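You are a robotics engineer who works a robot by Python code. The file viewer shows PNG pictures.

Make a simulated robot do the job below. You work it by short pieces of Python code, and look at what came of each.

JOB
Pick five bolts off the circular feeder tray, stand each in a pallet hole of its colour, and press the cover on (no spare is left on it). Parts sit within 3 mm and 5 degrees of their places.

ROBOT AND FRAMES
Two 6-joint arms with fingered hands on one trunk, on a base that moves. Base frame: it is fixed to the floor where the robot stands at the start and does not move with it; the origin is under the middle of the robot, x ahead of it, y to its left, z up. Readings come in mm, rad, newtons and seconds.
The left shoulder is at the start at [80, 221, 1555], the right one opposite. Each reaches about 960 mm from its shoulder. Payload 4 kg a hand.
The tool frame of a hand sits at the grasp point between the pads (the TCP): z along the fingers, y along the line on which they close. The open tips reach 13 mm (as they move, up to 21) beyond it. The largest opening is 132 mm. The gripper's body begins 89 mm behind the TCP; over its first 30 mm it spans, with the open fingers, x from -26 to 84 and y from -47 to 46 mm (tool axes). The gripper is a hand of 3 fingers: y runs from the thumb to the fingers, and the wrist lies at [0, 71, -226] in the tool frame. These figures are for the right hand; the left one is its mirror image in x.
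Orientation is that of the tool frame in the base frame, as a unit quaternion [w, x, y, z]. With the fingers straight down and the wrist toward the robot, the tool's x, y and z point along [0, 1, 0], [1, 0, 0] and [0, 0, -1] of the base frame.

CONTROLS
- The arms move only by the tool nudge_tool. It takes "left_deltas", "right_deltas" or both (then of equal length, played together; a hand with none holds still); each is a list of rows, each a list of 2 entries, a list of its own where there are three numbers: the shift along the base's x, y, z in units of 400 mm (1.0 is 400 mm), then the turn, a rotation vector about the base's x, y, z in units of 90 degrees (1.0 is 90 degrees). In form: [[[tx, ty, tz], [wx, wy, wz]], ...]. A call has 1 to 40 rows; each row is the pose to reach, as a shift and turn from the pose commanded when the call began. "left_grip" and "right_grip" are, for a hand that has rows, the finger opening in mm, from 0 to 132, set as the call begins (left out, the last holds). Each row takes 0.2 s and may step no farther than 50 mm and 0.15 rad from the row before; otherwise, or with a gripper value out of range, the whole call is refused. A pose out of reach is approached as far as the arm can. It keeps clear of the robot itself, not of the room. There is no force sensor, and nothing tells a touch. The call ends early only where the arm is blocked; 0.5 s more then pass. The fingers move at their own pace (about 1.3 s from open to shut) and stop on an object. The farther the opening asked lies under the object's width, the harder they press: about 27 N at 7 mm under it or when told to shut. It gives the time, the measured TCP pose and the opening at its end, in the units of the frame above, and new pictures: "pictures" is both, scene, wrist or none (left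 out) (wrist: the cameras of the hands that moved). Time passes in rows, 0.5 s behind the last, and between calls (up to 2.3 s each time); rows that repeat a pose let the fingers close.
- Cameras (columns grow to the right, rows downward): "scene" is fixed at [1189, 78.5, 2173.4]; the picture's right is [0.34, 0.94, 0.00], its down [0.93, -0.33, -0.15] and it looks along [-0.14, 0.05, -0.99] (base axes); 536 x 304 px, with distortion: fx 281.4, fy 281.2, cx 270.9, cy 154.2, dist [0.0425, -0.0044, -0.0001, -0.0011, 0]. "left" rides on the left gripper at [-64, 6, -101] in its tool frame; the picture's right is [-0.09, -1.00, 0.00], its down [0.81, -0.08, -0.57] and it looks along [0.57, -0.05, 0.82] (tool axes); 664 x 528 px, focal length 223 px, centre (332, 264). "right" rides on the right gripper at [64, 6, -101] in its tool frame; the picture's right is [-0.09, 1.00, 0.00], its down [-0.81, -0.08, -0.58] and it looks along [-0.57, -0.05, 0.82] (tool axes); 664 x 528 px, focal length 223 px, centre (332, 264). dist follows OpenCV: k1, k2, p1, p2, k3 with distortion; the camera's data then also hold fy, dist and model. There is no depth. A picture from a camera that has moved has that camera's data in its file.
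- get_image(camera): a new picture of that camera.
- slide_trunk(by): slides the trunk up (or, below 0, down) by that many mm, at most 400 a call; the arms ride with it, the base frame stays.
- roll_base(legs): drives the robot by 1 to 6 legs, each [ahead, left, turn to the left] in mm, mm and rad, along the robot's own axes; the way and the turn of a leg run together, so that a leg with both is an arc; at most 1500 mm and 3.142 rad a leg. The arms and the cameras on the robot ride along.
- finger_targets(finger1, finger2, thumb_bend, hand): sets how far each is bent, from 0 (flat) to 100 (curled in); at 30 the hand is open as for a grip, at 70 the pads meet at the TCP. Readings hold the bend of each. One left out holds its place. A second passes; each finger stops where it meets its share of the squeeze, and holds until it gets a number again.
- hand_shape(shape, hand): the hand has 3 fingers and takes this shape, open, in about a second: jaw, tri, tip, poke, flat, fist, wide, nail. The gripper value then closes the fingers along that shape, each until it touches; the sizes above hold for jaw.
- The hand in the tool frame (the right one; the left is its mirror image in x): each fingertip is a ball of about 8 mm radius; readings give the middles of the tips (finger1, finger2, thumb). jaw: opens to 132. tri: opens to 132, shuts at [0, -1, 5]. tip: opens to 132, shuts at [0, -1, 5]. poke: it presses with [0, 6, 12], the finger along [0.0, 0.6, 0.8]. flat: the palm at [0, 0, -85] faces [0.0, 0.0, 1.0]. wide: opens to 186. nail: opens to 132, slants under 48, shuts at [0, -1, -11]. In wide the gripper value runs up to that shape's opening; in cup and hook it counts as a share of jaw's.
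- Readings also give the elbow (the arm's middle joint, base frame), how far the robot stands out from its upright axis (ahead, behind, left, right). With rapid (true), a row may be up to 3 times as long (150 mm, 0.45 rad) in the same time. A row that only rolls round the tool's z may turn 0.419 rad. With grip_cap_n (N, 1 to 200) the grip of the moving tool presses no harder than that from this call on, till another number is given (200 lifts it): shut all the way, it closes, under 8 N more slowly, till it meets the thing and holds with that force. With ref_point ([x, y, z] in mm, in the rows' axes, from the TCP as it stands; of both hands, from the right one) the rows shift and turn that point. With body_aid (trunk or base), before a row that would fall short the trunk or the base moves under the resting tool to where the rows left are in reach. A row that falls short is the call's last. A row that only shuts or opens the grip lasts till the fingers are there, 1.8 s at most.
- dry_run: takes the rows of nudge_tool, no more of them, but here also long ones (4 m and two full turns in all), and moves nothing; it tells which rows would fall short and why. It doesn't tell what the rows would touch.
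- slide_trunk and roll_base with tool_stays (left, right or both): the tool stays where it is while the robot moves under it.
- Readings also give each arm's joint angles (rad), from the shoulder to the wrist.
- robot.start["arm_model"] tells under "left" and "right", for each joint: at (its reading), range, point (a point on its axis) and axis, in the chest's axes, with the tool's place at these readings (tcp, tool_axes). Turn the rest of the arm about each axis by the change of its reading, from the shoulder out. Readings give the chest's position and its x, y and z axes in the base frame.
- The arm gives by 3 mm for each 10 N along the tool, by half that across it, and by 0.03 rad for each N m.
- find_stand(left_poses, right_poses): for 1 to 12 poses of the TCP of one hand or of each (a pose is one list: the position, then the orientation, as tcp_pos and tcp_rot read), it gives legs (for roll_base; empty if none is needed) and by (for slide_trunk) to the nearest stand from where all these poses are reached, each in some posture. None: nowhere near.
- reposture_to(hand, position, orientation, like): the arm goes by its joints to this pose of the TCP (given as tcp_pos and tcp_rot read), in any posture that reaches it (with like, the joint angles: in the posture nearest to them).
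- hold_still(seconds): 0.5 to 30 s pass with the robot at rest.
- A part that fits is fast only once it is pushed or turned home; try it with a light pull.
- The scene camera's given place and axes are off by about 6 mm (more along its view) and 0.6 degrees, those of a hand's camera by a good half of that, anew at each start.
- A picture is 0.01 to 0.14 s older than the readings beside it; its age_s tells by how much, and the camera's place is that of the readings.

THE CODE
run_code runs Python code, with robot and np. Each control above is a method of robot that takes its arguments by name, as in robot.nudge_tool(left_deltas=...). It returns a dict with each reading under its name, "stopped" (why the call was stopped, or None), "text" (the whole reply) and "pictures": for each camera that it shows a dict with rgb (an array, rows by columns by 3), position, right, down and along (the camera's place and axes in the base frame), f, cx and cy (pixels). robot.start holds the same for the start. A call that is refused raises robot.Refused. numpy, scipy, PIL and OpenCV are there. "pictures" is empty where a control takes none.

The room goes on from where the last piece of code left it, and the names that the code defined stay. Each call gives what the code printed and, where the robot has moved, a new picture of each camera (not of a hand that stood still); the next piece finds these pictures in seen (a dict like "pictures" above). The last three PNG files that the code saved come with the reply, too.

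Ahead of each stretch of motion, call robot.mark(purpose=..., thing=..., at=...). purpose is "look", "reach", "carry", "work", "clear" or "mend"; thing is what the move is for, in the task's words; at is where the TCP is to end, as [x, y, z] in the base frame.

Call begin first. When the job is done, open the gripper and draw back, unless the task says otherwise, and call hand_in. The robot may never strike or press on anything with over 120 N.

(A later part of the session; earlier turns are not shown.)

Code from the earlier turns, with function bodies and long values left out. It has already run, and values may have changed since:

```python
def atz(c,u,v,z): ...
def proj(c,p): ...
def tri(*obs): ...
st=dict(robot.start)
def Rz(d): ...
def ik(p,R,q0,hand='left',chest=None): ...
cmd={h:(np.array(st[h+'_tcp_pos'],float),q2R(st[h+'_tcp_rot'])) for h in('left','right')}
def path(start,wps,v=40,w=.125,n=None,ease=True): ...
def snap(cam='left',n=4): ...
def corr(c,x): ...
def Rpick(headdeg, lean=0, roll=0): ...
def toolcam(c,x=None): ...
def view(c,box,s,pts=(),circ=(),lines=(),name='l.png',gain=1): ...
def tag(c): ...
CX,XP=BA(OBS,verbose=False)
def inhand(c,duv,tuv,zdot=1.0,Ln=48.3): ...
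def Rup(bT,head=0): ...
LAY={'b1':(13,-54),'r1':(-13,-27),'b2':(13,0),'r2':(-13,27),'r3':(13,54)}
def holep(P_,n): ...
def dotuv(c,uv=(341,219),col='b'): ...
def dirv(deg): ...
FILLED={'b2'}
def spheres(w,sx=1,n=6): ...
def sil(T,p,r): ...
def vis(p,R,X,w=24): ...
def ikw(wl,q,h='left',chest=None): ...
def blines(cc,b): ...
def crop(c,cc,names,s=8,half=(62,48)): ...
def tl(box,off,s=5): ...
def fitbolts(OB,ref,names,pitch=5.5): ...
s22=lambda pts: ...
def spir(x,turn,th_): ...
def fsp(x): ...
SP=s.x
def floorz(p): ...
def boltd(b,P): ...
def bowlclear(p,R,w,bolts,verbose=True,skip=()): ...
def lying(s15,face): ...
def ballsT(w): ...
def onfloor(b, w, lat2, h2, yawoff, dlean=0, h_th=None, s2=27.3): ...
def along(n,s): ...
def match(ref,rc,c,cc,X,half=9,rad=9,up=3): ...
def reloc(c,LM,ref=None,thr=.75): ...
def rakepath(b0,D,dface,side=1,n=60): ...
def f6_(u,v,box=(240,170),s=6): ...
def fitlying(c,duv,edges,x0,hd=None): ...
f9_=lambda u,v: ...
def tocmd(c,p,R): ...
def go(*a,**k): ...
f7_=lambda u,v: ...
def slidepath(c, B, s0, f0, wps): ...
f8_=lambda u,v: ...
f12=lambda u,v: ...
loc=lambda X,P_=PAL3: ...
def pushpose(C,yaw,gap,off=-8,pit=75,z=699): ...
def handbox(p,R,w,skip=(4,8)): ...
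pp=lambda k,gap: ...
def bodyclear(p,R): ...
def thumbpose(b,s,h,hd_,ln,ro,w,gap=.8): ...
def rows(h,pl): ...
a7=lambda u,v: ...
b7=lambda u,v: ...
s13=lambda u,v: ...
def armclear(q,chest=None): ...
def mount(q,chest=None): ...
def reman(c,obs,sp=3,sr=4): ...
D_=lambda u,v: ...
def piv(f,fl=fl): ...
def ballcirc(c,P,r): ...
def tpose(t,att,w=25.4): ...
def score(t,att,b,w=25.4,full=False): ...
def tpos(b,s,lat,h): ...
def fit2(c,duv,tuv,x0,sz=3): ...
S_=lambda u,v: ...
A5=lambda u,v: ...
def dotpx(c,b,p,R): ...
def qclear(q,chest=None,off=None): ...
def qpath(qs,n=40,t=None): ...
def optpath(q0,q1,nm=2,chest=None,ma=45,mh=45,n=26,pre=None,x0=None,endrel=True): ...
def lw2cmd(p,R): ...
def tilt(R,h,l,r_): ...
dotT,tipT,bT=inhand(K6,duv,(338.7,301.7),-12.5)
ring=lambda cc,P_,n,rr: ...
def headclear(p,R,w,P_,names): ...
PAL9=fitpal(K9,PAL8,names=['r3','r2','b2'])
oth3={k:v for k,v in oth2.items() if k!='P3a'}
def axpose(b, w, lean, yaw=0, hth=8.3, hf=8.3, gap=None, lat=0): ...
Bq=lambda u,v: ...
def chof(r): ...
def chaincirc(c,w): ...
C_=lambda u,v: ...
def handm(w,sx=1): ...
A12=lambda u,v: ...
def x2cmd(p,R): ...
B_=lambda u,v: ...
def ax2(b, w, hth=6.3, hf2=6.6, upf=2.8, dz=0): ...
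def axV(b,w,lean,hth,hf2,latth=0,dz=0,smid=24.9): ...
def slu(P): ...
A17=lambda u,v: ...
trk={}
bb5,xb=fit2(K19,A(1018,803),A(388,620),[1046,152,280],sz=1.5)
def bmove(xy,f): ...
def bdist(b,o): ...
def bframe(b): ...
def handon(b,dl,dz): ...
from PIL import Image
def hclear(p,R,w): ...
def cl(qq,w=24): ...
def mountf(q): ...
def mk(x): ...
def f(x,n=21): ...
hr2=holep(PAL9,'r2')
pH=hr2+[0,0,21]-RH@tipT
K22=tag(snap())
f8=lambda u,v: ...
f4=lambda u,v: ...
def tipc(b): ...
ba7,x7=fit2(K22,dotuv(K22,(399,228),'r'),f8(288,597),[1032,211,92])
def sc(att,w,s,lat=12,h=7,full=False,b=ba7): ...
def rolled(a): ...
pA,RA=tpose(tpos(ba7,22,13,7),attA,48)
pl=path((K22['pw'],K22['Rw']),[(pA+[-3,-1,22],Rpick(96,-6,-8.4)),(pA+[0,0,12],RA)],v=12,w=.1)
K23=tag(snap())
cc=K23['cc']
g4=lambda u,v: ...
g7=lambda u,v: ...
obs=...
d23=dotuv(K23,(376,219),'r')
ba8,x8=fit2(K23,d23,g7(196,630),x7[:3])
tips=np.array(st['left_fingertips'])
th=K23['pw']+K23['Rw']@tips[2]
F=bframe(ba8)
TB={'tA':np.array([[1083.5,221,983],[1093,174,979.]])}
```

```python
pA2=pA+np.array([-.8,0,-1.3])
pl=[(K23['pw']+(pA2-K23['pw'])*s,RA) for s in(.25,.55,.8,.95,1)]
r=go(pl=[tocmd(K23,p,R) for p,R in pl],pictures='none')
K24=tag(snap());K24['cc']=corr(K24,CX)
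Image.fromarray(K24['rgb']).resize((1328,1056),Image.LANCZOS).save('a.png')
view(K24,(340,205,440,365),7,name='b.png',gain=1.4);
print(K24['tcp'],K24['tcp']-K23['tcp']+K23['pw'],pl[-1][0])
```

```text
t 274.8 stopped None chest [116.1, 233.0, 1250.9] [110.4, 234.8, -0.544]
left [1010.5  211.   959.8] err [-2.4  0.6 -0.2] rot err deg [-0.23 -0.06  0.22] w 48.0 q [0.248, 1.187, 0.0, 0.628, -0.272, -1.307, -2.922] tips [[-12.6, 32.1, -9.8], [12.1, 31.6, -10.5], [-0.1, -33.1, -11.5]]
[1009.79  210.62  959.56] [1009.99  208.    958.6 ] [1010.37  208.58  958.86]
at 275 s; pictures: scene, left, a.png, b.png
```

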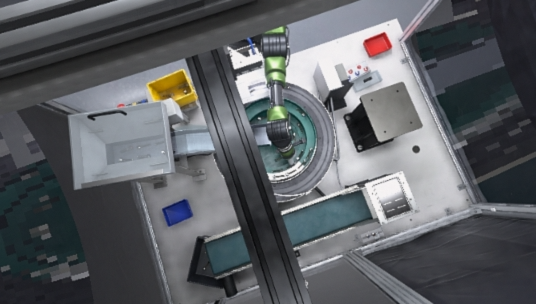

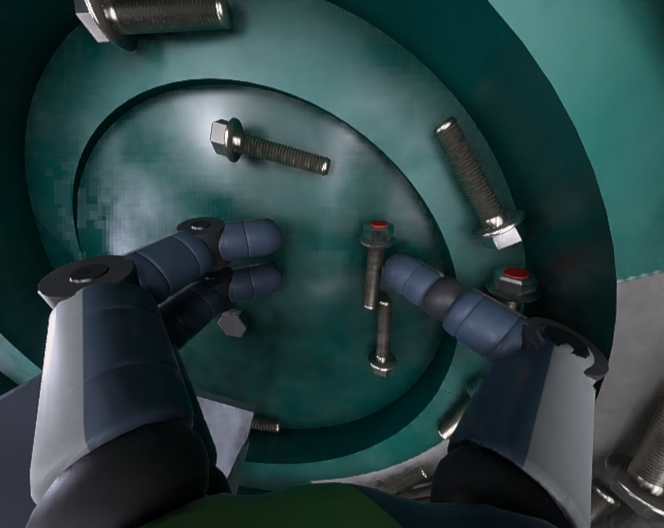

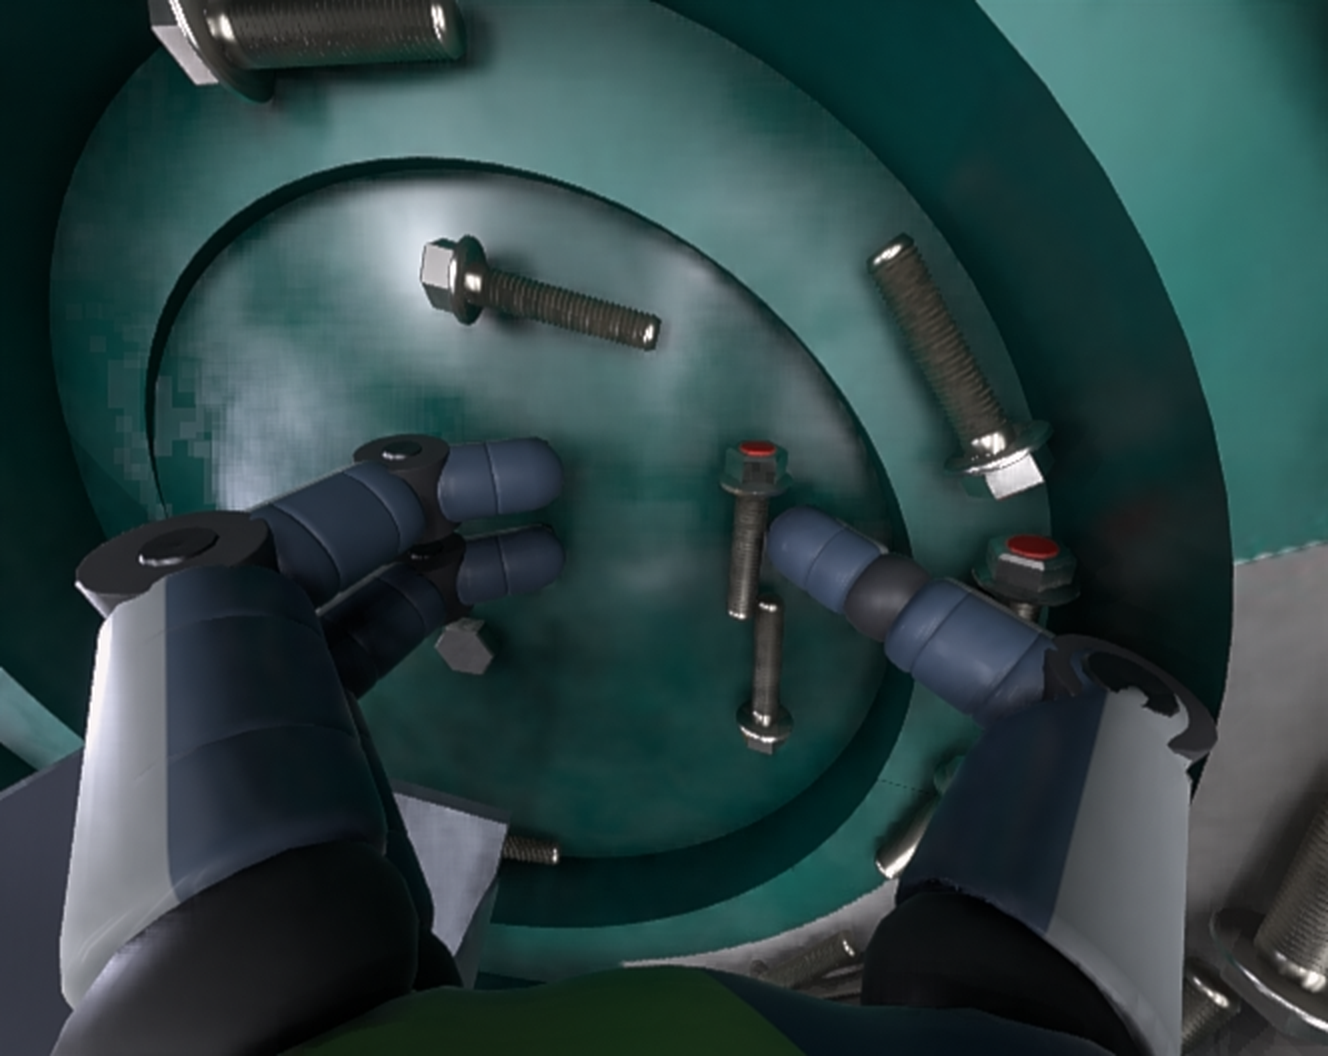

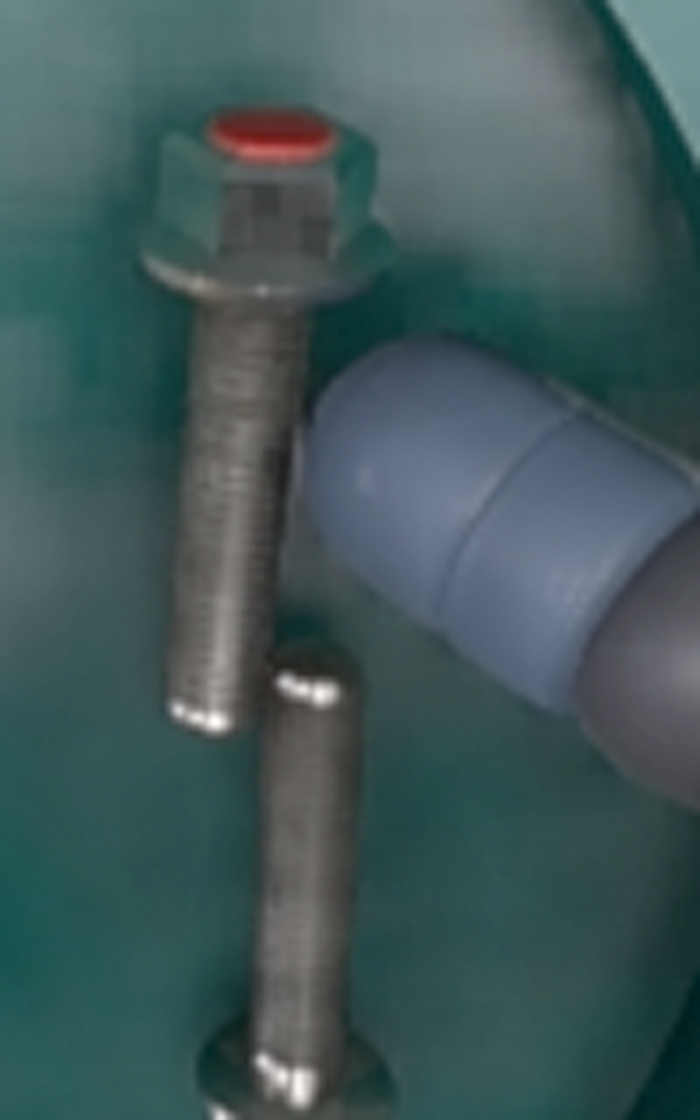

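```python
K24['pw']=K24['tcp']-K23['tcp']+K23['pw'];K24['Rw']=K23['Rw']@K23['R'].T@K24['R']
bR=rolled(20)
pB,RB,att=onfloor(bR,16,21.8,6.5,-2.5,1,7,27.3);F=bframe(bR)
print(att,pB,[(F.T@(RB@t+pB-bR[0])).round(1) for t in ballsT(16)],dotpx(K24,bR,pB+[0,0,-1.3],RB))
pB2=pB+[0,0,-.9]
pl=path((K24['pw']+[0,0,.5],K24['Rw']),[(pB2,RB)],n=8)
for p,R in pl: bowlclear(p,R,16,oth3)
robot.mark(purpose='reach',thing='red bolt',at=[float(x) for x in pB2])
# commanded pose keeps the free-air offset seen at K23
offc=cmd['left'][0]-pA2;print(offc)
r=go(pl=[(p+offc,R@K24['Rw'].T@cmd['left'][1]) for p,R in pl],left_grip=16,grip_cap_n=5,pictures='none')
K25=tag(snap());K25['cc']=corr(K25,CX)
Image.fromarray(K25['rgb']).resize((1328,1056),Image.LANCZOS).save('a.png')
view(K25,(270,200,410,340),7,name='b.png',gain=1.4);
```

```text
(np.float64(111.9), np.float64(0.2), np.float64(-8.6)) [1006.17  203.69  958.68] [array([  3.2, -20.8,   0.7]), array([ 27. , -21.8,   3. ]), array([16.8, 10.9, -1.4])] [[346.78 238.03]
 [339.77 308.86]]
   [1009.7  207.7  959. ] floor -2.9(f20.0)
   [1009.3  207.2  958.8] floor -2.9(f20.0) trk0 8.9(th1.3)
   [1008.6  206.5  958.6] floor -2.8(f20.0) trk0 8.4(th1.3)
   [1008.   205.8  958.4] floor -2.8(f20.0) trk0 8.0(th1.3) trk1 8.8(th2.0)
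   [1007.4  205.1  958.2] floor -2.7(f20.0) trk0 7.6(th1.3) trk1 7.9(th2.0)
   [1006.8  204.4  958. ] floor -2.5(f20.0) trk0 7.3(th1.3) trk1 7.1(th2.0)
   [1006.4  203.9  957.9] floor -2.4(f20.0) trk0 7.0(th1.3) trk1 6.6(th2.0)
   [1006.2  203.7  957.8] floor -2.4(f20.0) trk0 6.9(th1.3) trk1 6.4(th2.0)
[2.52 1.79 1.1 ]
t 277.0 stopped None chest [116.3, 233.0, 1250.9] [110.4, 234.8, -0.544]
left [1006.5  206.4  957.4] err [-2.2  0.9 -1.5] rot err deg [-0.03  0.24  0.14] w 15.9 q [0.271, 1.171, 0.0, 0.667, -0.326, -1.395, -2.51] tips [[-11.8, 16.0, -11.0], [12.1, 15.4, -10.2], [-0.6, -16.7, -11.0]]
at 277 s; pictures: scene, left, a.png, b.png
```

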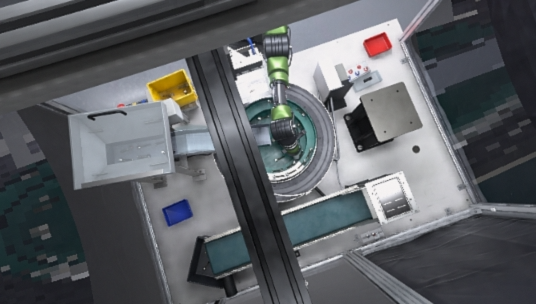

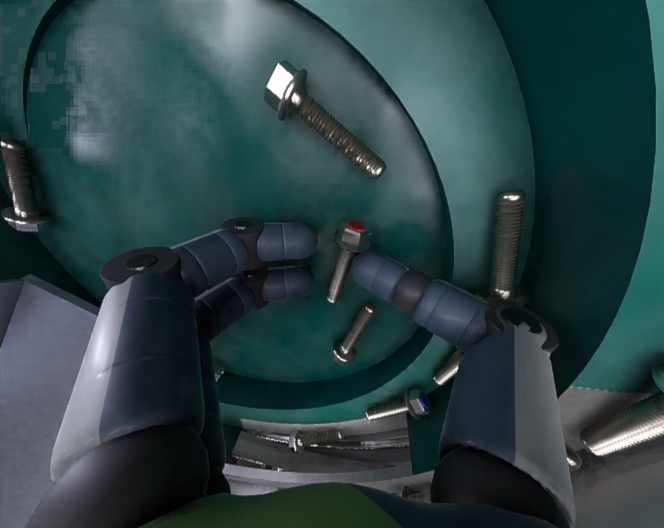

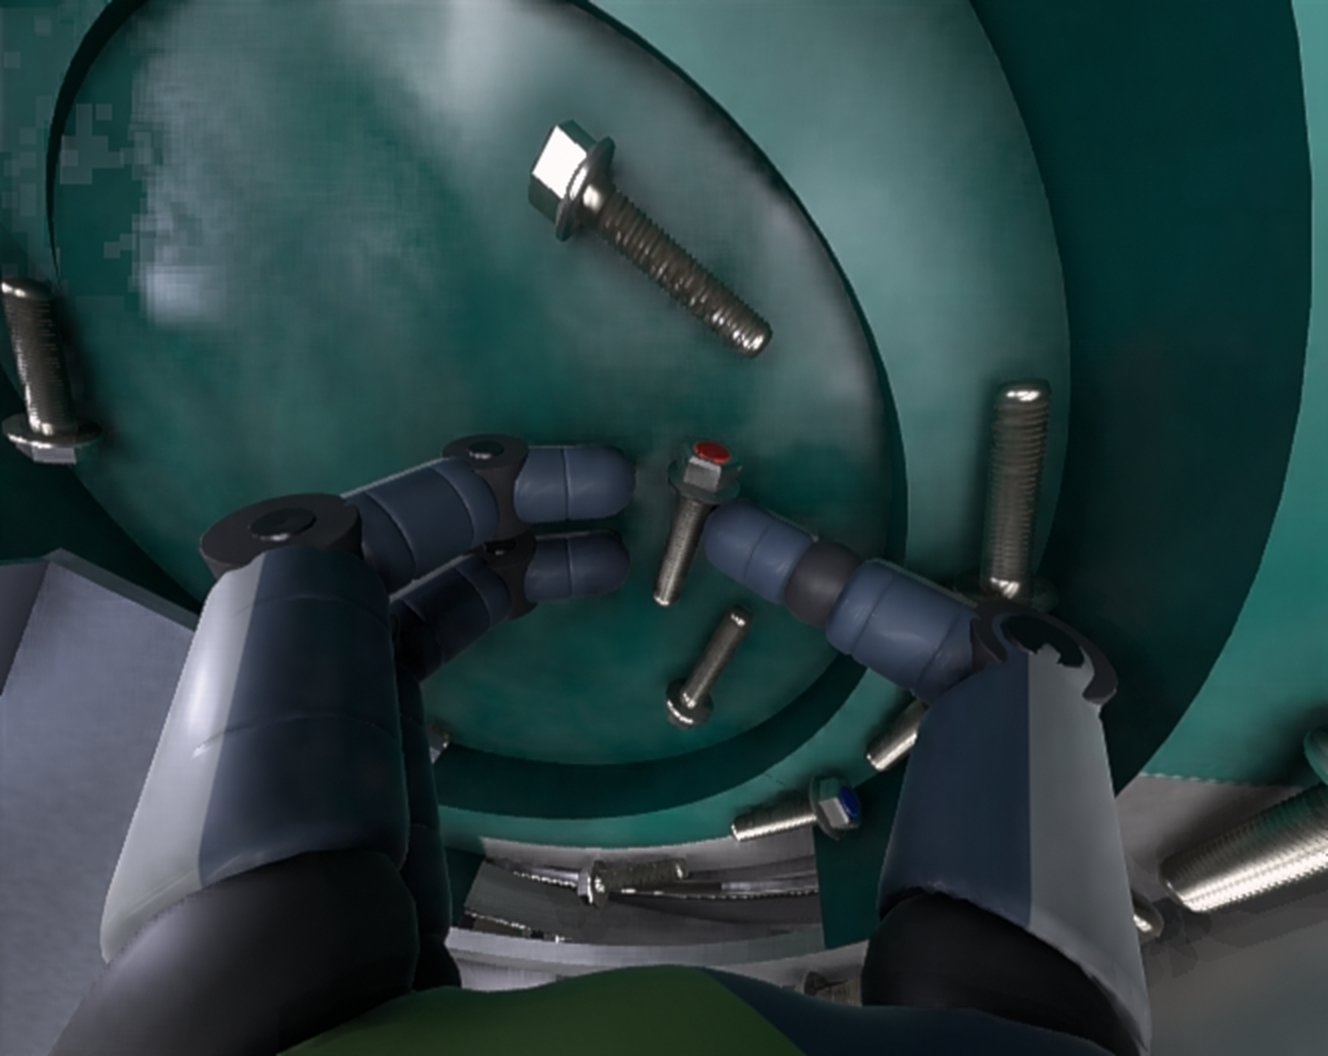

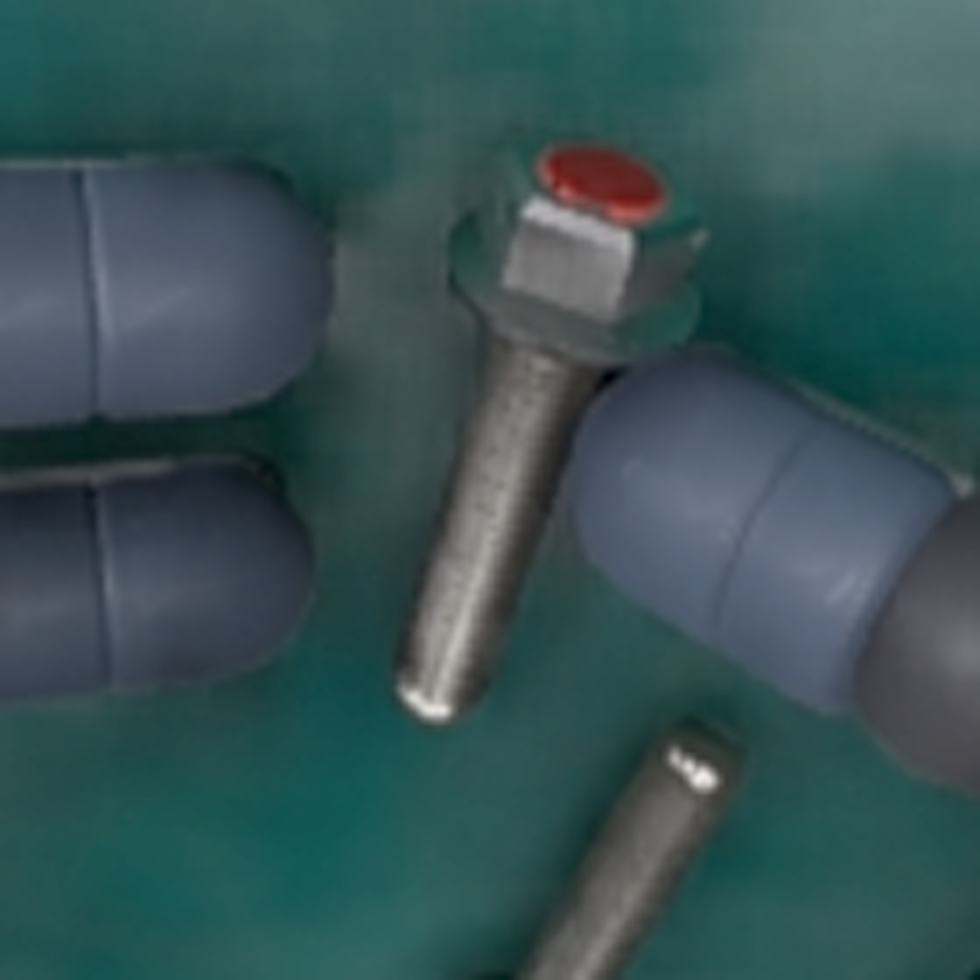

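```python
h7=lambda u,v:f6_(u,v,(270,200),7)
K25['pw']=K25['tcp']-K23['tcp']+K23['pw'];K25['Rw']=K23['Rw']@K23['R'].T@K25['R']
cc=corr(K25,CX);cc=dict(cc);cc['position']=cc['position']+K25['pw']-K25['tcp'];K25['cc']=cc
d25=dotuv(K25,(355,226),'r');t25=h7(440,685);print(d25,t25)
ba9,x9=fit2(K25,d25,t25,[1012,204,104],sz=1.5);print(ba9)
view(K25,(240,50,460,380),3,lines=blines(cc,bb5)+blines(cc,oth3['P2a'])+blines(cc,ba9),name='a.png',gain=1.3)
tips=np.array(st['left_fingertips']);F=bframe(ba9)
for t in tips:
    P=K25['pw']+K25['Rw']@t;print((F.T@(P-ba9[0])).round(1),(P[2]-floorz(P)).round(1))
T=toolcam(K25)
print('bolt in tool',((ba9-K25['pw'])@K25['Rw']).round(1))
for z in(-11,-13,-15): print(z,atz(T,336,237,z).round(1),atz(T,*d25,z).round(1))
```

```text
(np.float64(355.4597456292627), np.float64(225.98622326474364)) (332.42857142857144, 297.42857142857144)
bolt [1012.4  211.   104.4   -4.5] [ 0.2 -0.8 -0.3  1.8 -3. ]
[[1008.69  225.49  965.97]
 [1020.68  178.81  962.68]]
[ 11.7 -22.7   4. ] [5.1]
[ 35.4 -19.1   4.6] [3.2]
[19.  10.8 -0.5] [3.]
bolt in tool [[-20.8  -8.2 -11.4]
 [ 27.1  -2.6  -7.5]]
-11 [-14.2  -0.3 -11. ] [-20.4  -8.2 -11. ]
-13 [-15.3  -0.2 -13. ] [-21.3  -7.8 -13. ]
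-15 [-16.4  -0.1 -15. ] [-22.3  -7.5 -15. ]
at 277 s; pictures: a.png
```

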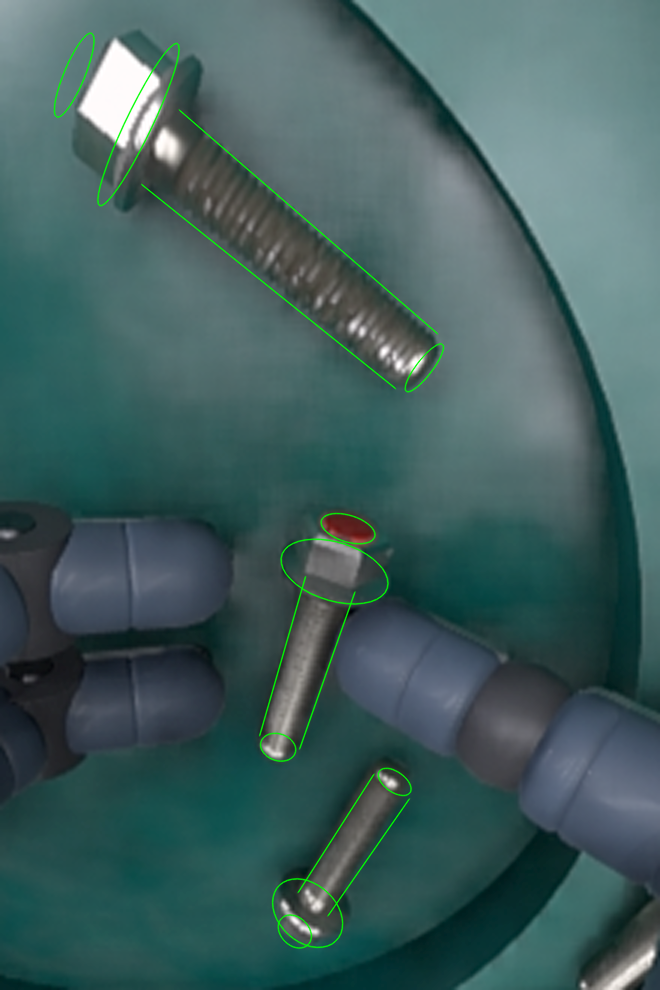

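```python
ba10,x10=fit2(K25,d25,t25,x9[:3],sz=100);print(((ba10-K25['pw'])@K25['Rw']).round(1))
thw=K25['pw']+K25['Rw']@tips[2]
for b in(ba9,ba10):
    u=(b[0]-b[1]);u[2]=0;u/=np.linalg.norm(u)
    for dyaw,ds,dz in[(-8.5,3,-2.5),(-8.5,3.5,-3),(-8.5,4,-3)]:
        R=Rz(dyaw)@K25['Rw'];p=thw+ds*u+[0,0,dz]-R@tips[2];F=bframe(b)
        print(dyaw,ds,dz,p.round(1),dotpx(K25,b,p,R).round(1).tolist(),[(F.T@(p+R@t-b[0])).round(1).tolist() for t in tips],[float((p+R@t)[2]-floorz(p+R@t)[0]).__round__(1) for t in tips])
bowlclear(p,R,16,oth3);
```

```text
bolt [1012.8  210.   104.3   -6.5] [ 0.  -0.  -0.   0.  -0.1]
[[-19.7  -8.5  -9.5]
 [ 28.1  -2.8  -5.5]]
-8.5 3 -2.5 [1005.6  208.1  953.3] [[347.3, 236.4], [338.0, 309.0]] [[4.0, -21.3, 1.0], [27.9, -21.3, 1.6], [16.2, 10.8, -3.2]] [3.4, 0.8, 0.7]
-8.5 3.5 -3 [1005.5  208.5  952.8] [[347.1, 237.9], [337.8, 310.2]] [[3.6, -21.3, 0.4], [27.5, -21.3, 1.1], [15.7, 10.8, -3.7]] [2.9, 0.3, 0.2]
-8.5 4 -3 [1005.3  209.   952.8] [[347.0, 239.0], [337.7, 310.9]] [[3.1, -21.3, 0.4], [27.0, -21.3, 1.0], [15.2, 10.8, -3.7]] [3.0, 0.3, 0.2]
-8.5 3 -2.5 [1005.6  208.1  953.3] [[347.8, 236.6], [338.3, 307.8]] [[2.9, -21.4, 2.8], [26.8, -21.4, 3.5], [14.9, 10.7, -1.3]] [3.4, 0.8, 0.7]
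-8.5 3.5 -3 [1005.5  208.5  952.8] [[347.5, 238.1], [338.1, 309.0]] [[2.4, -21.4, 2.3], [26.3, -21.4, 3.0], [14.5, 10.7, -1.8]] [2.9, 0.3, 0.2]
-8.5 4 -3 [1005.3  209.   952.8] [[347.4, 239.1], [338.0, 309.6]] [[1.9, -21.4, 2.3], [25.8, -21.4, 2.9], [14.0, 10.7, -1.9]] [3.0, 0.3, 0.2]
   [1005.3  209.   952.8] floor -7.3(f20.0) trk0 2.8(th1.3) trk1 7.0(th2.0)
at 277 s; pictures: none, as the robot has not moved
```

```python
u=(ba9[0]-ba9[1]);u[2]=0;u/=np.linalg.norm(u)
R=Rz(-8.5)@K25['Rw'];p=thw+3.3*u+[0,0,-3.8]-R@tips[2]
dp=p-K25['pw']
pl=[(K25['pw']+dp*[a,a,b],Rz(-8.5*a)@K25['Rw']) for a,b in((.3,.1),(.65,.3),(.9,.6),(1,.85),(1,1))]
r=go(pl=[tocmd(K25,p_,R_) for p_,R_ in pl],pictures='none')
K26=tag(snap());K26['cc']=corr(K26,CX)
view(K26,(270,200,410,340),7,name='b.png',gain=1.4,pts=[(336,237),(337,310)]);
d26=dotuv(K26,(347,237),'r');print(d26,K26['tcp']-K25['tcp'],dp)
```

```text
t 278.5 stopped None chest [115.9, 233.0, 1251.0] [110.4, 234.8, -0.544]
left [1005.4  211.7  955.5] err [-1.6  0.5  0.4] rot err deg [ 0.06 -0.33 -0.07] w 16.6 q [0.284, 1.129, 0.0, 0.744, -0.253, -1.377, -2.67] tips [[-11.8, 16.0, -11.0], [12.1, 15.4, -10.2], [-0.6, -16.7, -11.0]]
(np.float64(344.60070732838585), np.float64(234.74737940630797)) [-1.44  6.84 -1.51] [-1.71  5.74 -3.8 ]
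at 279 s; pictures: scene, left, b.png
```

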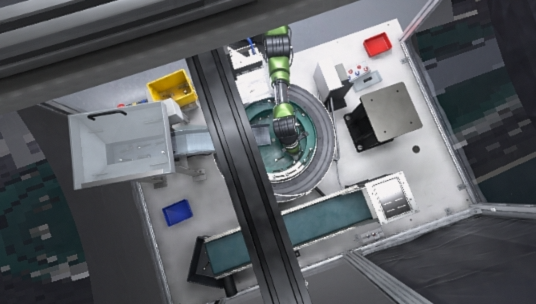

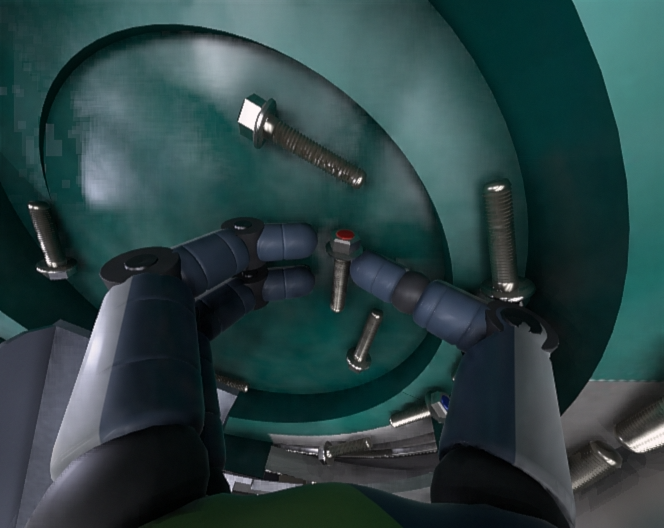

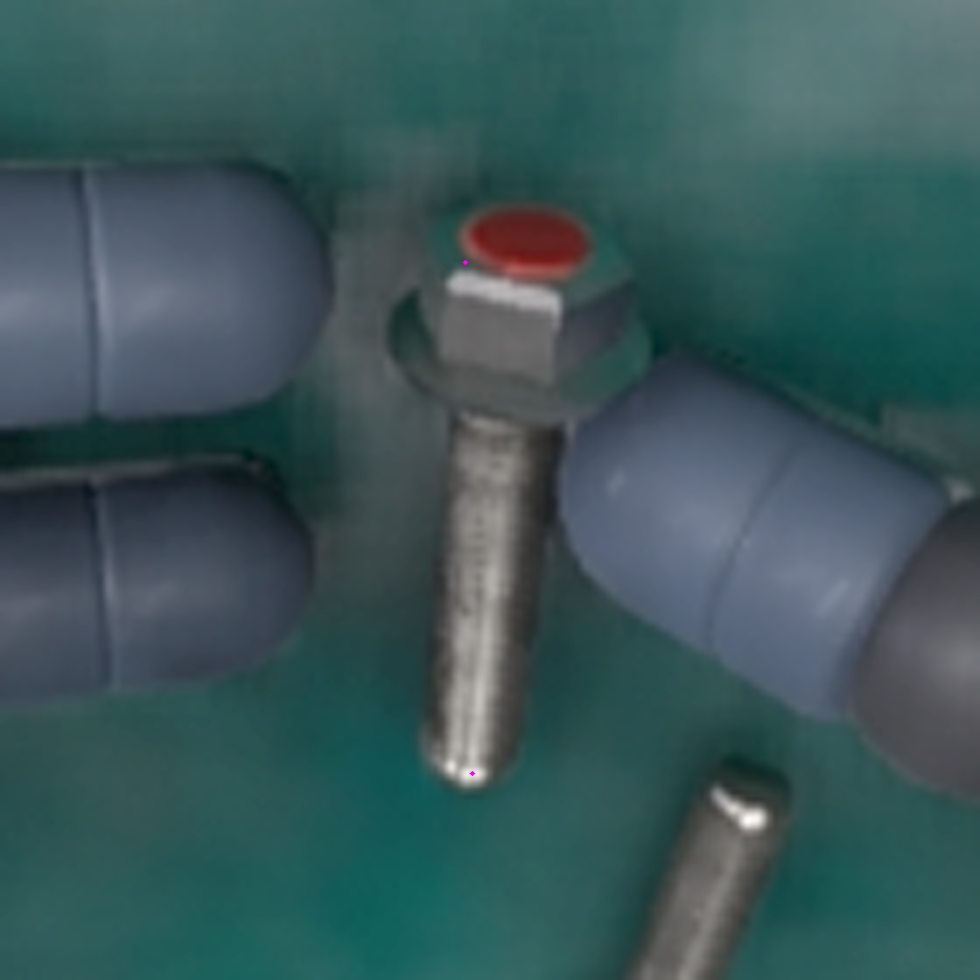

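```python
p0,R0c=cmd['left'];uh=dirv(104)*[1,1,0]
pl=[(p0+uh*a+[0,0,z],R0c) for a,z in((.6,1.6),(1.5,1.6),(1.5,0))]
r=go(pl=pl,pictures='none')
K27=tag(snap());K27['cc']=corr(K27,CX)
view(K27,(270,200,410,340),7,name='b.png',gain=1.4,pts=[(336,237),(337,310)]);
d27=dotuv(K27,(345,237),'r');print(d27,K27['tcp']-K26['tcp'])
```

```text
t 279.4 stopped None chest [115.9, 233.0, 1250.9] [110.4, 234.8, -0.544]
left [1005.4  215.4  956.1] err [-1.2  2.7  1. ] rot err deg [ 0.04 -0.    0.09] w 16.0 q [0.286, 1.124, 0.0, 0.756, -0.251, -1.386, -2.674] tips [[-11.8, 16.0, -11.0], [12.1, 15.4, -10.2], [-0.6, -16.7, -11.0]]
(np.float64(344.4916974169742), np.float64(235.28786298732552)) [-1.28  1.86  0.7 ]
at 279 s; pictures: scene, b.png
```

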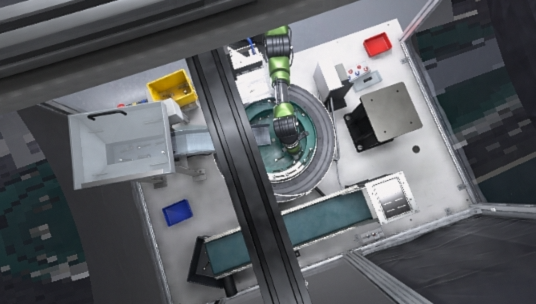

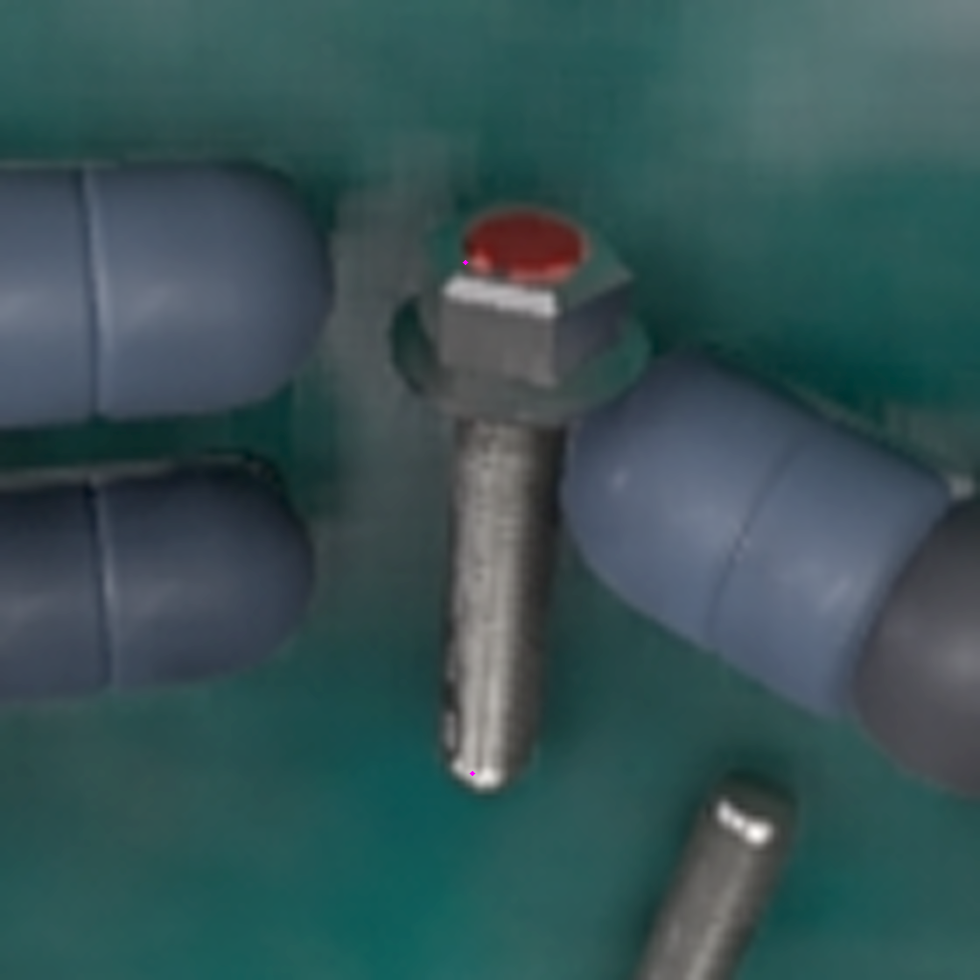

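```python
p0,R0c=cmd['left']
pl=[(p0+uh*.05*(i+1)+[0,0,.03*(i+1)],R0c) for i in range(8)]
r=go(pl=pl,left_grip=0,grip_cap_n=5,pictures='none')
K28=tag(snap(n=2));K28['cc']=corr(K28,CX)
view(K28,(270,200,410,340),7,name='b.png',gain=1.4,pts=[(336,237),(337,310)]);
d28=dotuv(K28,(338,236),'r');print(d28)
```

```text
t 281.4 stopped None chest [116.0, 233.1, 1250.9] [110.4, 234.8, -0.544]
left [1005.1  214.6  956.2] err [-1.4  1.5  0.9] rot err deg [ 0.13 -0.08  0.08] w 6.0 q [0.288, 1.126, 0.0, 0.752, -0.251, -1.384, -2.674] tips [[-11.9, 11.9, -9.9], [12.0, 7.7, -10.6], [0.3, -12.3, -13.6]]
(np.float64(336.5108310707118), np.float64(235.57596505725414))
at 281 s; pictures: scene, left, b.png
```

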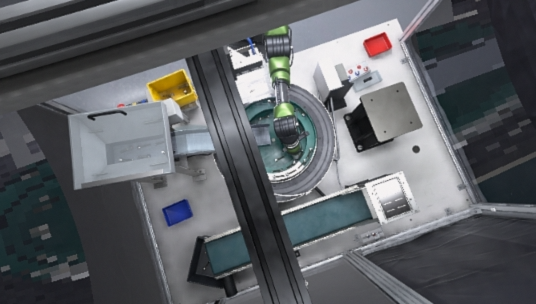

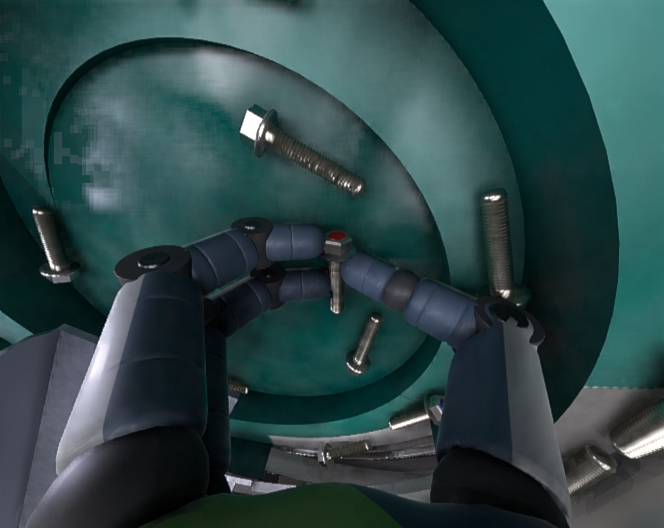

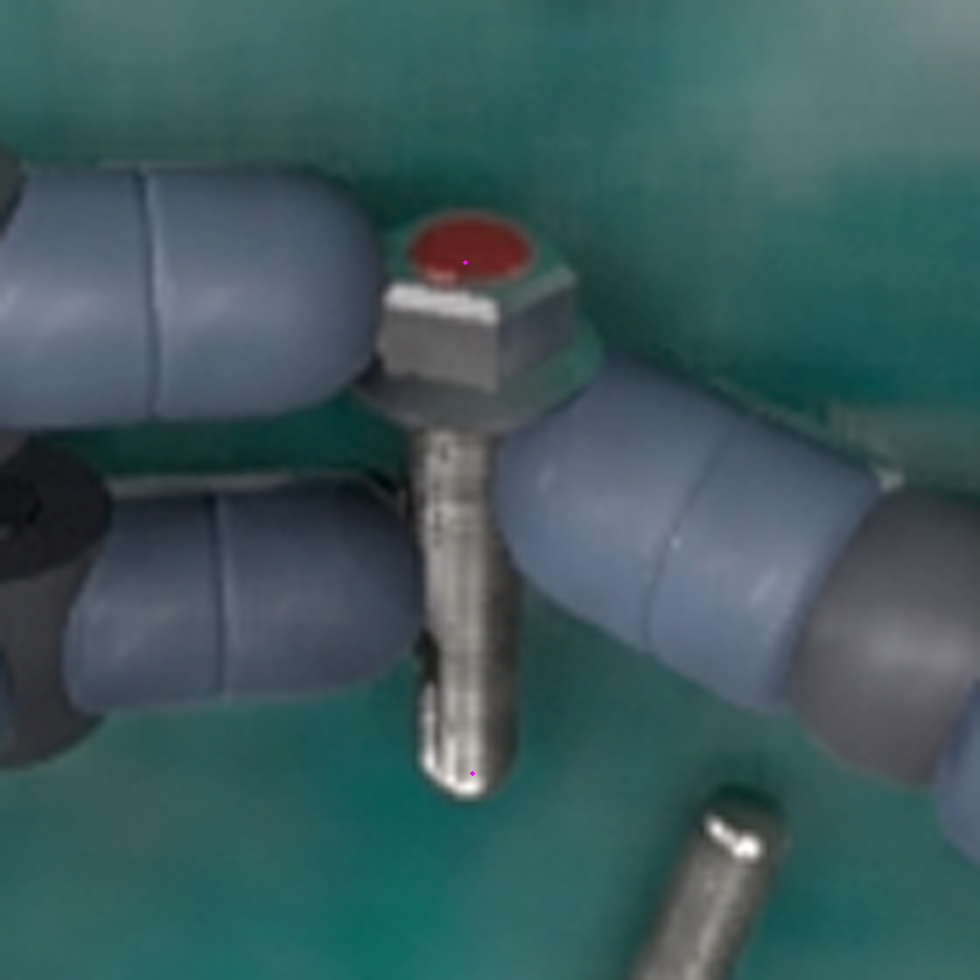

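```python
robot.mark(purpose='carry',thing='red bolt',at=[float(x) for x in pH])
p0,R0c=cmd['left']
pl=[(p0+np.array([-.08*z,.05*z,z]),R0c) for z in(1.5,5,12,21,35)]
r=go(pl=pl,pictures='none')
K29=tag(snap(n=2));K29['cc']=corr(K29,CX)
view(K29,(270,200,410,340),7,name='b.png',gain=1.4,pts=[(336,237),(337,310)]);
d29=dotuv(K29,(338,236),'r');print(d29)
```

```text
t 282.9 stopped None chest [116.2, 233.0, 1250.9] [110.4, 234.8, -0.544]
left [1002.6  215.9  989. ] err [-1.1  1.1 -1.3] rot err deg [ 0.04 -0.    0.09] w 5.1 q [0.288, 1.148, 0.0, 0.806, -0.248, -1.457, -2.693] tips [[-11.9, 11.9, -9.9], [11.8, 6.9, -12.1], [0.1, -11.7, -12.2]]
(np.float64(336.9919921840925), np.float64(235.47622952249694))
at 283 s; pictures: scene, left, b.png
```

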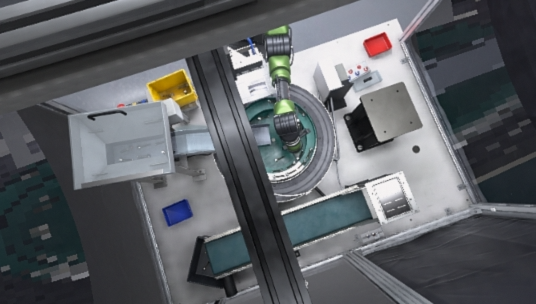

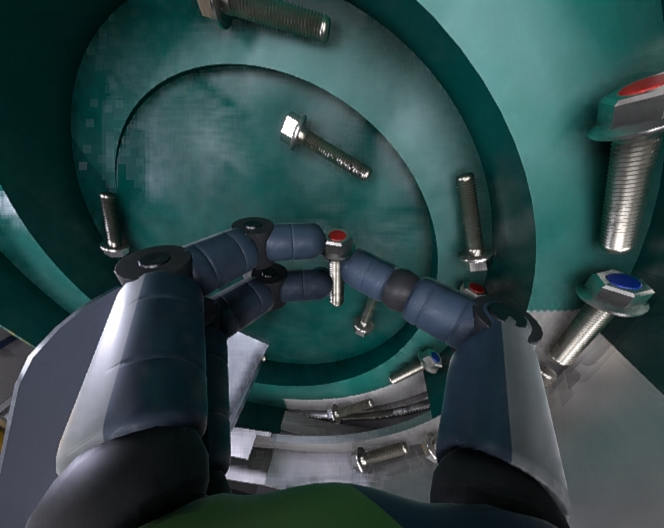

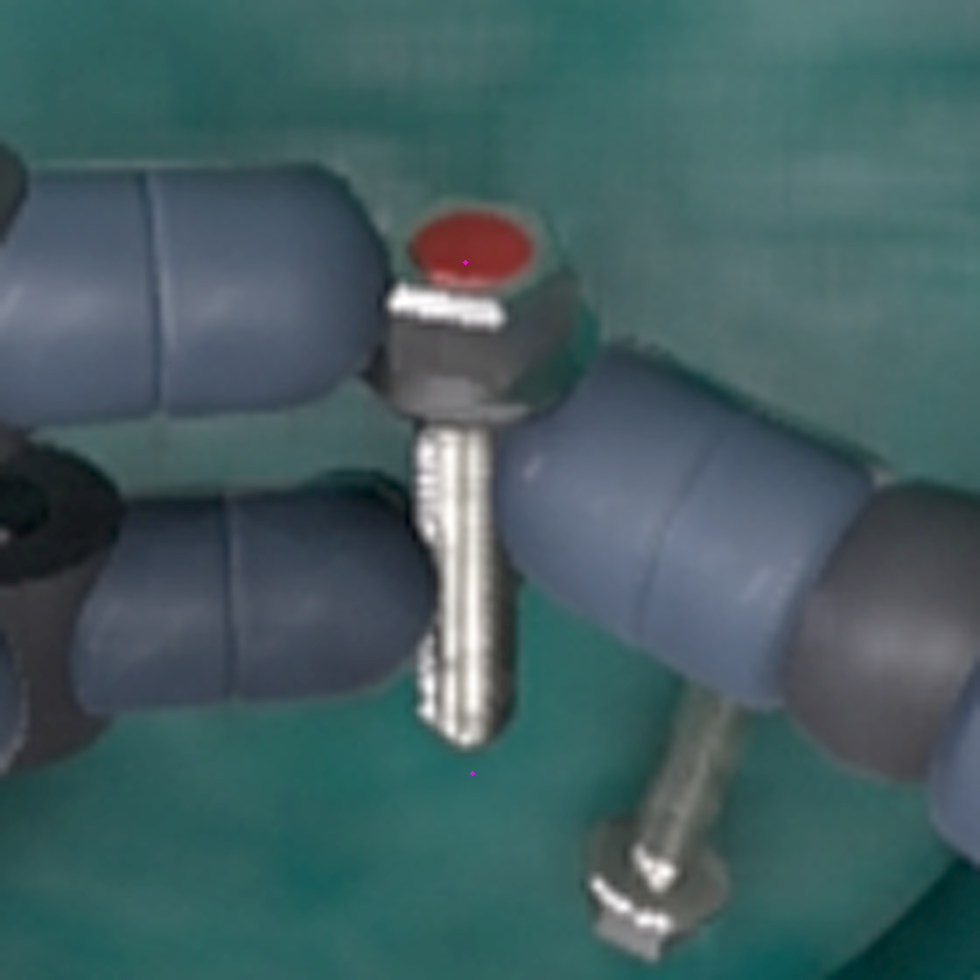

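```python
T=toolcam(K29);print('last good px',proj(T,dotT),proj(T,tipT))
K30=tag(snap(n=2))
a=view(K30,(295,215,385,325),7,name=None,gain=1.4)
print(inhand(K29,d29,(336.3,306.3-4.7),zdot=-12.8))
cands=[k for k,v in globals().items() if isinstance(v,dict) and 'rgb' in v and 'tips' in v and v['rgb'].shape[0]==528 and abs(np.array(v['tips'])[2][1])<14]
print([(k,np.array(globals()[k]['tips'])[:,1:].round(1).tolist(),globals()[k]['tcp'].round(0).tolist()) for k in cands])
```

```text
last good px [[338.19 234.24]] [[338.7 301.7]]
(array([-15.96,  -0.57, -12.8 ]), array([31.48, -5.56, -5.22]), array([ 0.98, -0.1 ,  0.16]))
[('T', [[11.9, -9.9], [6.9, -12.1], [-11.7, -12.2]], [1001.0, 216.0, 989.0]), ('T4', [[12.1, -10.6], [7.1, -12.0], [-11.5, -12.4]], [720.0, 695.0, 774.0]), ('L6', [[9.7, 5.1], [6.2, 5.0], [-11.1, 4.0]], [788.0, 333.0, 1000.0]), ('c6', [[9.7, 5.1], [6.2, 5.0], [-11.1, 4.0]], [788.0, 333.0, 1000.0]), ('L8', [[13.3, 4.9], [8.1, 4.9], [-12.7, 4.4]], [794.0, 333.0, 995.0]), ('L9', [[11.6, 5.0], [4.3, 3.6], [-10.8, 2.4]], [793.0, 335.0, 1038.0]), ('L10', [[11.6, 5.0], [4.1, 3.3], [-10.8, 5.1]], [794.0, 335.0, 1038.0]), ('A1', [[12.3, 6.1], [7.4, 4.5], [-12.9, 4.1]], [804.0, 334.0, 1005.0]), ('A2', [[12.3, 6.1], [7.4, 4.5], [-12.9, 4.1]], [804.0, 334.0, 1005.0]), ('H0', [[12.3, 6.1], [8.3, 4.9], [-12.9, 4.1]], [708.0, 741.0, 1052.0]), ('cH', [[4.5, 5.2], [2.7, 5.1], [-5.7, 4.3]], [701.0, 688.0, 771.0]), ('cc9', [[11.6, 5.0], [4.3, 3.6], [-10.8, 2.4]], [793.0, 335.0, 1038.0]), ('M2', [[13.3, 5.2], [13.1, 6.1], [-13.8, 3.5]], [889.0, 235.0, 988.0]), ('M6', [[11.7, 4.6], [6.2, 6.5], [-13.2, 3.8]], [923.0, 200.0, 976.0]), ('M7', [[11.3, 4.2], [6.8, 5.4], [-13.0, 4.3]], [919.0, 208.0, 1009.0]), ('N1', [[7.8, 6.2], [3.7, 5.2], [-10.0, 4.1]], [926.0, 205.0, 990.0]), ('N3',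 [[12.0, 6.4], [7.4, 4.7], [-12.8, 4.3]], [926.0, 206.0, 976.0]), ('N4', [[11.7, 5.8], [5.8, 3.6], [-12.8, 4.3]], [925.0, 206.0, 989.0]), ('N5', [[11.7, 5.8], [5.8, 3.6], [-12.8, 4.3]], [925.0, 206.0, 989.0]), ('cH2', [[12.3, 6.1], [8.3, 4.9], [-12.9, 4.1]], [704.0, 740.0, 749.0]), ('cH1', [[12.3, 6.1], [8.3, 4.9], [-12.9, 4.1]], [708.0, 741.0, 772.0]), ('G1', [[12.1, -10.6], [7.5, -11.6], [-12.7, -13.2]], [837.0, 712.0, 678.0]), ('G2', [[12.1, -10.6], [7.5, -11.6], [-12.6, -11.3]], [836.0, 712.0, 734.0]), ('G3', [[12.1, -10.6], [7.5, -11.6], [-12.6, -11.3]], [836.0, 712.0, 734.0]), ('G4', [[12.1, -10.6], [7.1, -12.0], [-11.5, -12.4]], [720.0, 695.0, 774.0]), ('c2', [[12.1, -10.6], [7.5, -11.6], [-12.6, -11.3]], [836.0, 712.0, 734.0]), ('G5', [[11.0, -10.8], [7.4, -11.0], [-11.5, -12.4]], [673.0, 684.0, 753.0]), ('G6', [[11.0, -10.8], [5.9, -11.3], [-11.5, -12.4]], [672.0, 683.0, 739.0]), ('H9', [[11.2, -10.5], [7.5, -11.8], [-9.3, -11.8]], [988.0, 230.0, 964.0]), ('H10', [[11.2, -10.5], [7.5, -11.8], [-9.3, -11.8]], [995.0, 206.0, 966.0]), ('H14', [[4.9, -10.8], [2.9, -11.2], [-6.6, -12.4]], [986.0, 210.0, 1028.0]), ('H16', [[12.3, -10.8], [6.5, -10.9], [-11.9, -12.1]], [996.0, 205.0, 958.0]), ('H17', [[12.3, -10.8], [6.5, -10.9], [-11.9, -12.1]], [992.0, 206.0, 1019.0]), ('I1', [[11.7, -11.0], [6.8, -11.8], [-11.9, -12.1]], [656.0, 718.0, 770.0]), ('I2', [[11.7, -11.0], [6.8, -11.8], [-11.9, -12.1]], [654.0, 718.0, 751.0]), ('I3', [[11.7, -11.0], [6.8, -11.8], [-11.9, -12.1]], [653.0, 718.0, 738.0]), ('J8', [[13.4, -11.1], [9.8, -10.9], [-11.2, -13.1]], [891.0, 197.0, 955.0]), ('J9', [[12.4, -11.0], [9.3, -12.3], [-10.6, -12.3]], [896.0, 224.0, 1005.0]), ('K1', [[11.5, -11.3], [9.3, -12.3], [-9.6, -13.9]], [913.0, 210.0, 958.0]), ('K4', [[11.2, -11.2], [7.3, -11.0], [-13.4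, -12.3]], [911.0, 215.0, 957.0]), ('K5', [[11.2, -11.2], [6.8, -13.1], [-13.4, -12.3]], [914.0, 225.0, 992.0]), ('K6', [[10.7, -10.4], [6.1, -12.2], [-12.3, -10.9]], [708.0, 792.0, 768.0]), ('K7', [[10.7, -10.4], [6.1, -12.2], [-12.3, -10.9]], [710.0, 790.0, 750.0]), ('K8', [[10.7, -10.4], [6.1, -12.2], [-11.8, -12.3]], [710.0, 790.0, 738.0]), ('K28', [[11.9, -9.9], [7.7, -10.6], [-12.3, -13.6]], [1004.0, 215.0, 956.0]), ('K29', [[11.9, -9.9], [6.9, -12.1], [-11.7, -12.2]], [1001.0, 216.0, 989.0]), ('K30', [[11.9, -9.9], [6.9, -12.1], [-11.7, -12.2]], [1001.0, 216.0, 989.0])]
at 283 s; pictures: none, as the robot has not moved
```

```python
dotT,tipT,bT=inhand(K29,d29,(336.3,301.6),zdot=-12.8)
print({n:holep(PAL9,n).round(1) for n in LAY})
for hd in(5,11,17,23,30):
    RH=Rup(bT,hd);pI=hr2+[0,0,-9]-RH@tipT;pH=hr2+[0,0,21]-RH@tipT
    qH,e=ik(pH-np.array([3,0,0]),RH,[1.71,.1,0,1.37,1.38,-1.55,-.1]);qI,e2=ik(pI-np.array([3,0,0]),RH,qH)
    print(hd,qH.round(2),qI.round(2),round(e+e2,1),headclear(pI,RH,6,PAL9,FILLED),headclear(pI,RH,24,PAL9,FILLED),handbox(pI,RH,24))
```

```text
{'b1': array([718.2, 677.3, 717.5]), 'r1': array([688.3, 699.9, 717.5]), 'b2': array([709.9, 730.6, 717.5]), 'r2': array([680. , 753.3, 717.5]), 'r3': array([701.5, 784. , 717.5])}
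5 [ 1.74  0.23  0.    1.21  1.35 -1.78 -0.16] [ 1.74  0.26  0.    1.08  1.33 -1.75 -0.26] 0.0 {'r3': (13.9, 'f20.3'), 'b2': (18.4, 'th0.0'), 'r1': (15.2, 'th1.2'), 'b1': (52.0, 'th1.3'), 'plate': 4.6} {'r3': (10.2, 'f20.0'), 'b2': (15.0, 'th0.0'), 'r1': (12.2, 'th1.0'), 'b1': (49.0, 'th1.0'), 'plate': 5.6} [(7, 21.4, 'f22.0')]
11 [ 1.73  0.16  0.    1.3   1.37 -1.67 -0.11] [ 1.73  0.18  0.    1.18  1.36 -1.65 -0.21] 0.0 {'r3': (15.8, 'f20.2'), 'b2': (17.4, 'th0.0'), 'r1': (11.0, 'th1.3'), 'b1': (47.3, 'th1.5'), 'plate': 4.6} {'r3': (12.6, 'f20.0'), 'b2': (13.1, 'th0.0'), 'r1': (8.3, 'th1.0'), 'b1': (44.9, 'th1.2'), 'plate': 5.6} []
17 [ 1.71  0.09  0.    1.38  1.38 -1.55 -0.07] [ 1.71  0.12  0.    1.26  1.38 -1.54 -0.16] 0.0 {'r3': (17.3, 'f20.0'), 'b2': (16.3, 'th0.2'), 'r1': (6.6, 'th1.3'), 'b1': (41.9, 'th1.7'), 'plate': 4.6} {'r3': (15.1, 'f20.0'), 'b2': (11.3, 'th0.0'), 'r1': (4.0, 'th1.2'), 'b1': (40.1, 'th1.3'), 'plate': 5.6} []
23 [ 1.69  0.04  0.    1.45  1.39 -1.43 -0.04] [ 1.69  0.06  0.    1.34  1.4  -1.41 -0.13] 0.0 {'r3': (18.7, 'f20.0'), 'b2': (14.8, 'th0.3'), 'r1': (1.8, 'th1.5'), 'b1': (35.9, 'th1.8'), 'plate': 4.6} {'r3': (17.5, 'f20.0'), 'b2': (9.5, 'th0.0'), 'r1': (-0.2, 'th1.2'), 'b1': (34.6, 'th1.5'), 'plate': 5.6} []
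30 [ 1.65 -0.03  0.    1.52  1.4  -1.27  0.  ] [ 1.65 -0.01  0.    1.41  1.42 -1.26 -0.09] 0.0 {'r3': (20.3, 'f20.0'), 'b2': (12.6, 'th0.5'), 'r1': (-3.2, 'th1.5'), 'b1': (28.0, 'th2.0'), 'plate': 4.6} {'r3': (20.3, 'f20.0'), 'b2': (7.7, 'th0.0'), 'r1': (-4.8, 'th1.3'), 'b1': (27.2, 'th1.8'), 'plate': 5.6} []
at 283 s; pictures: none, as the robot has not moved
```

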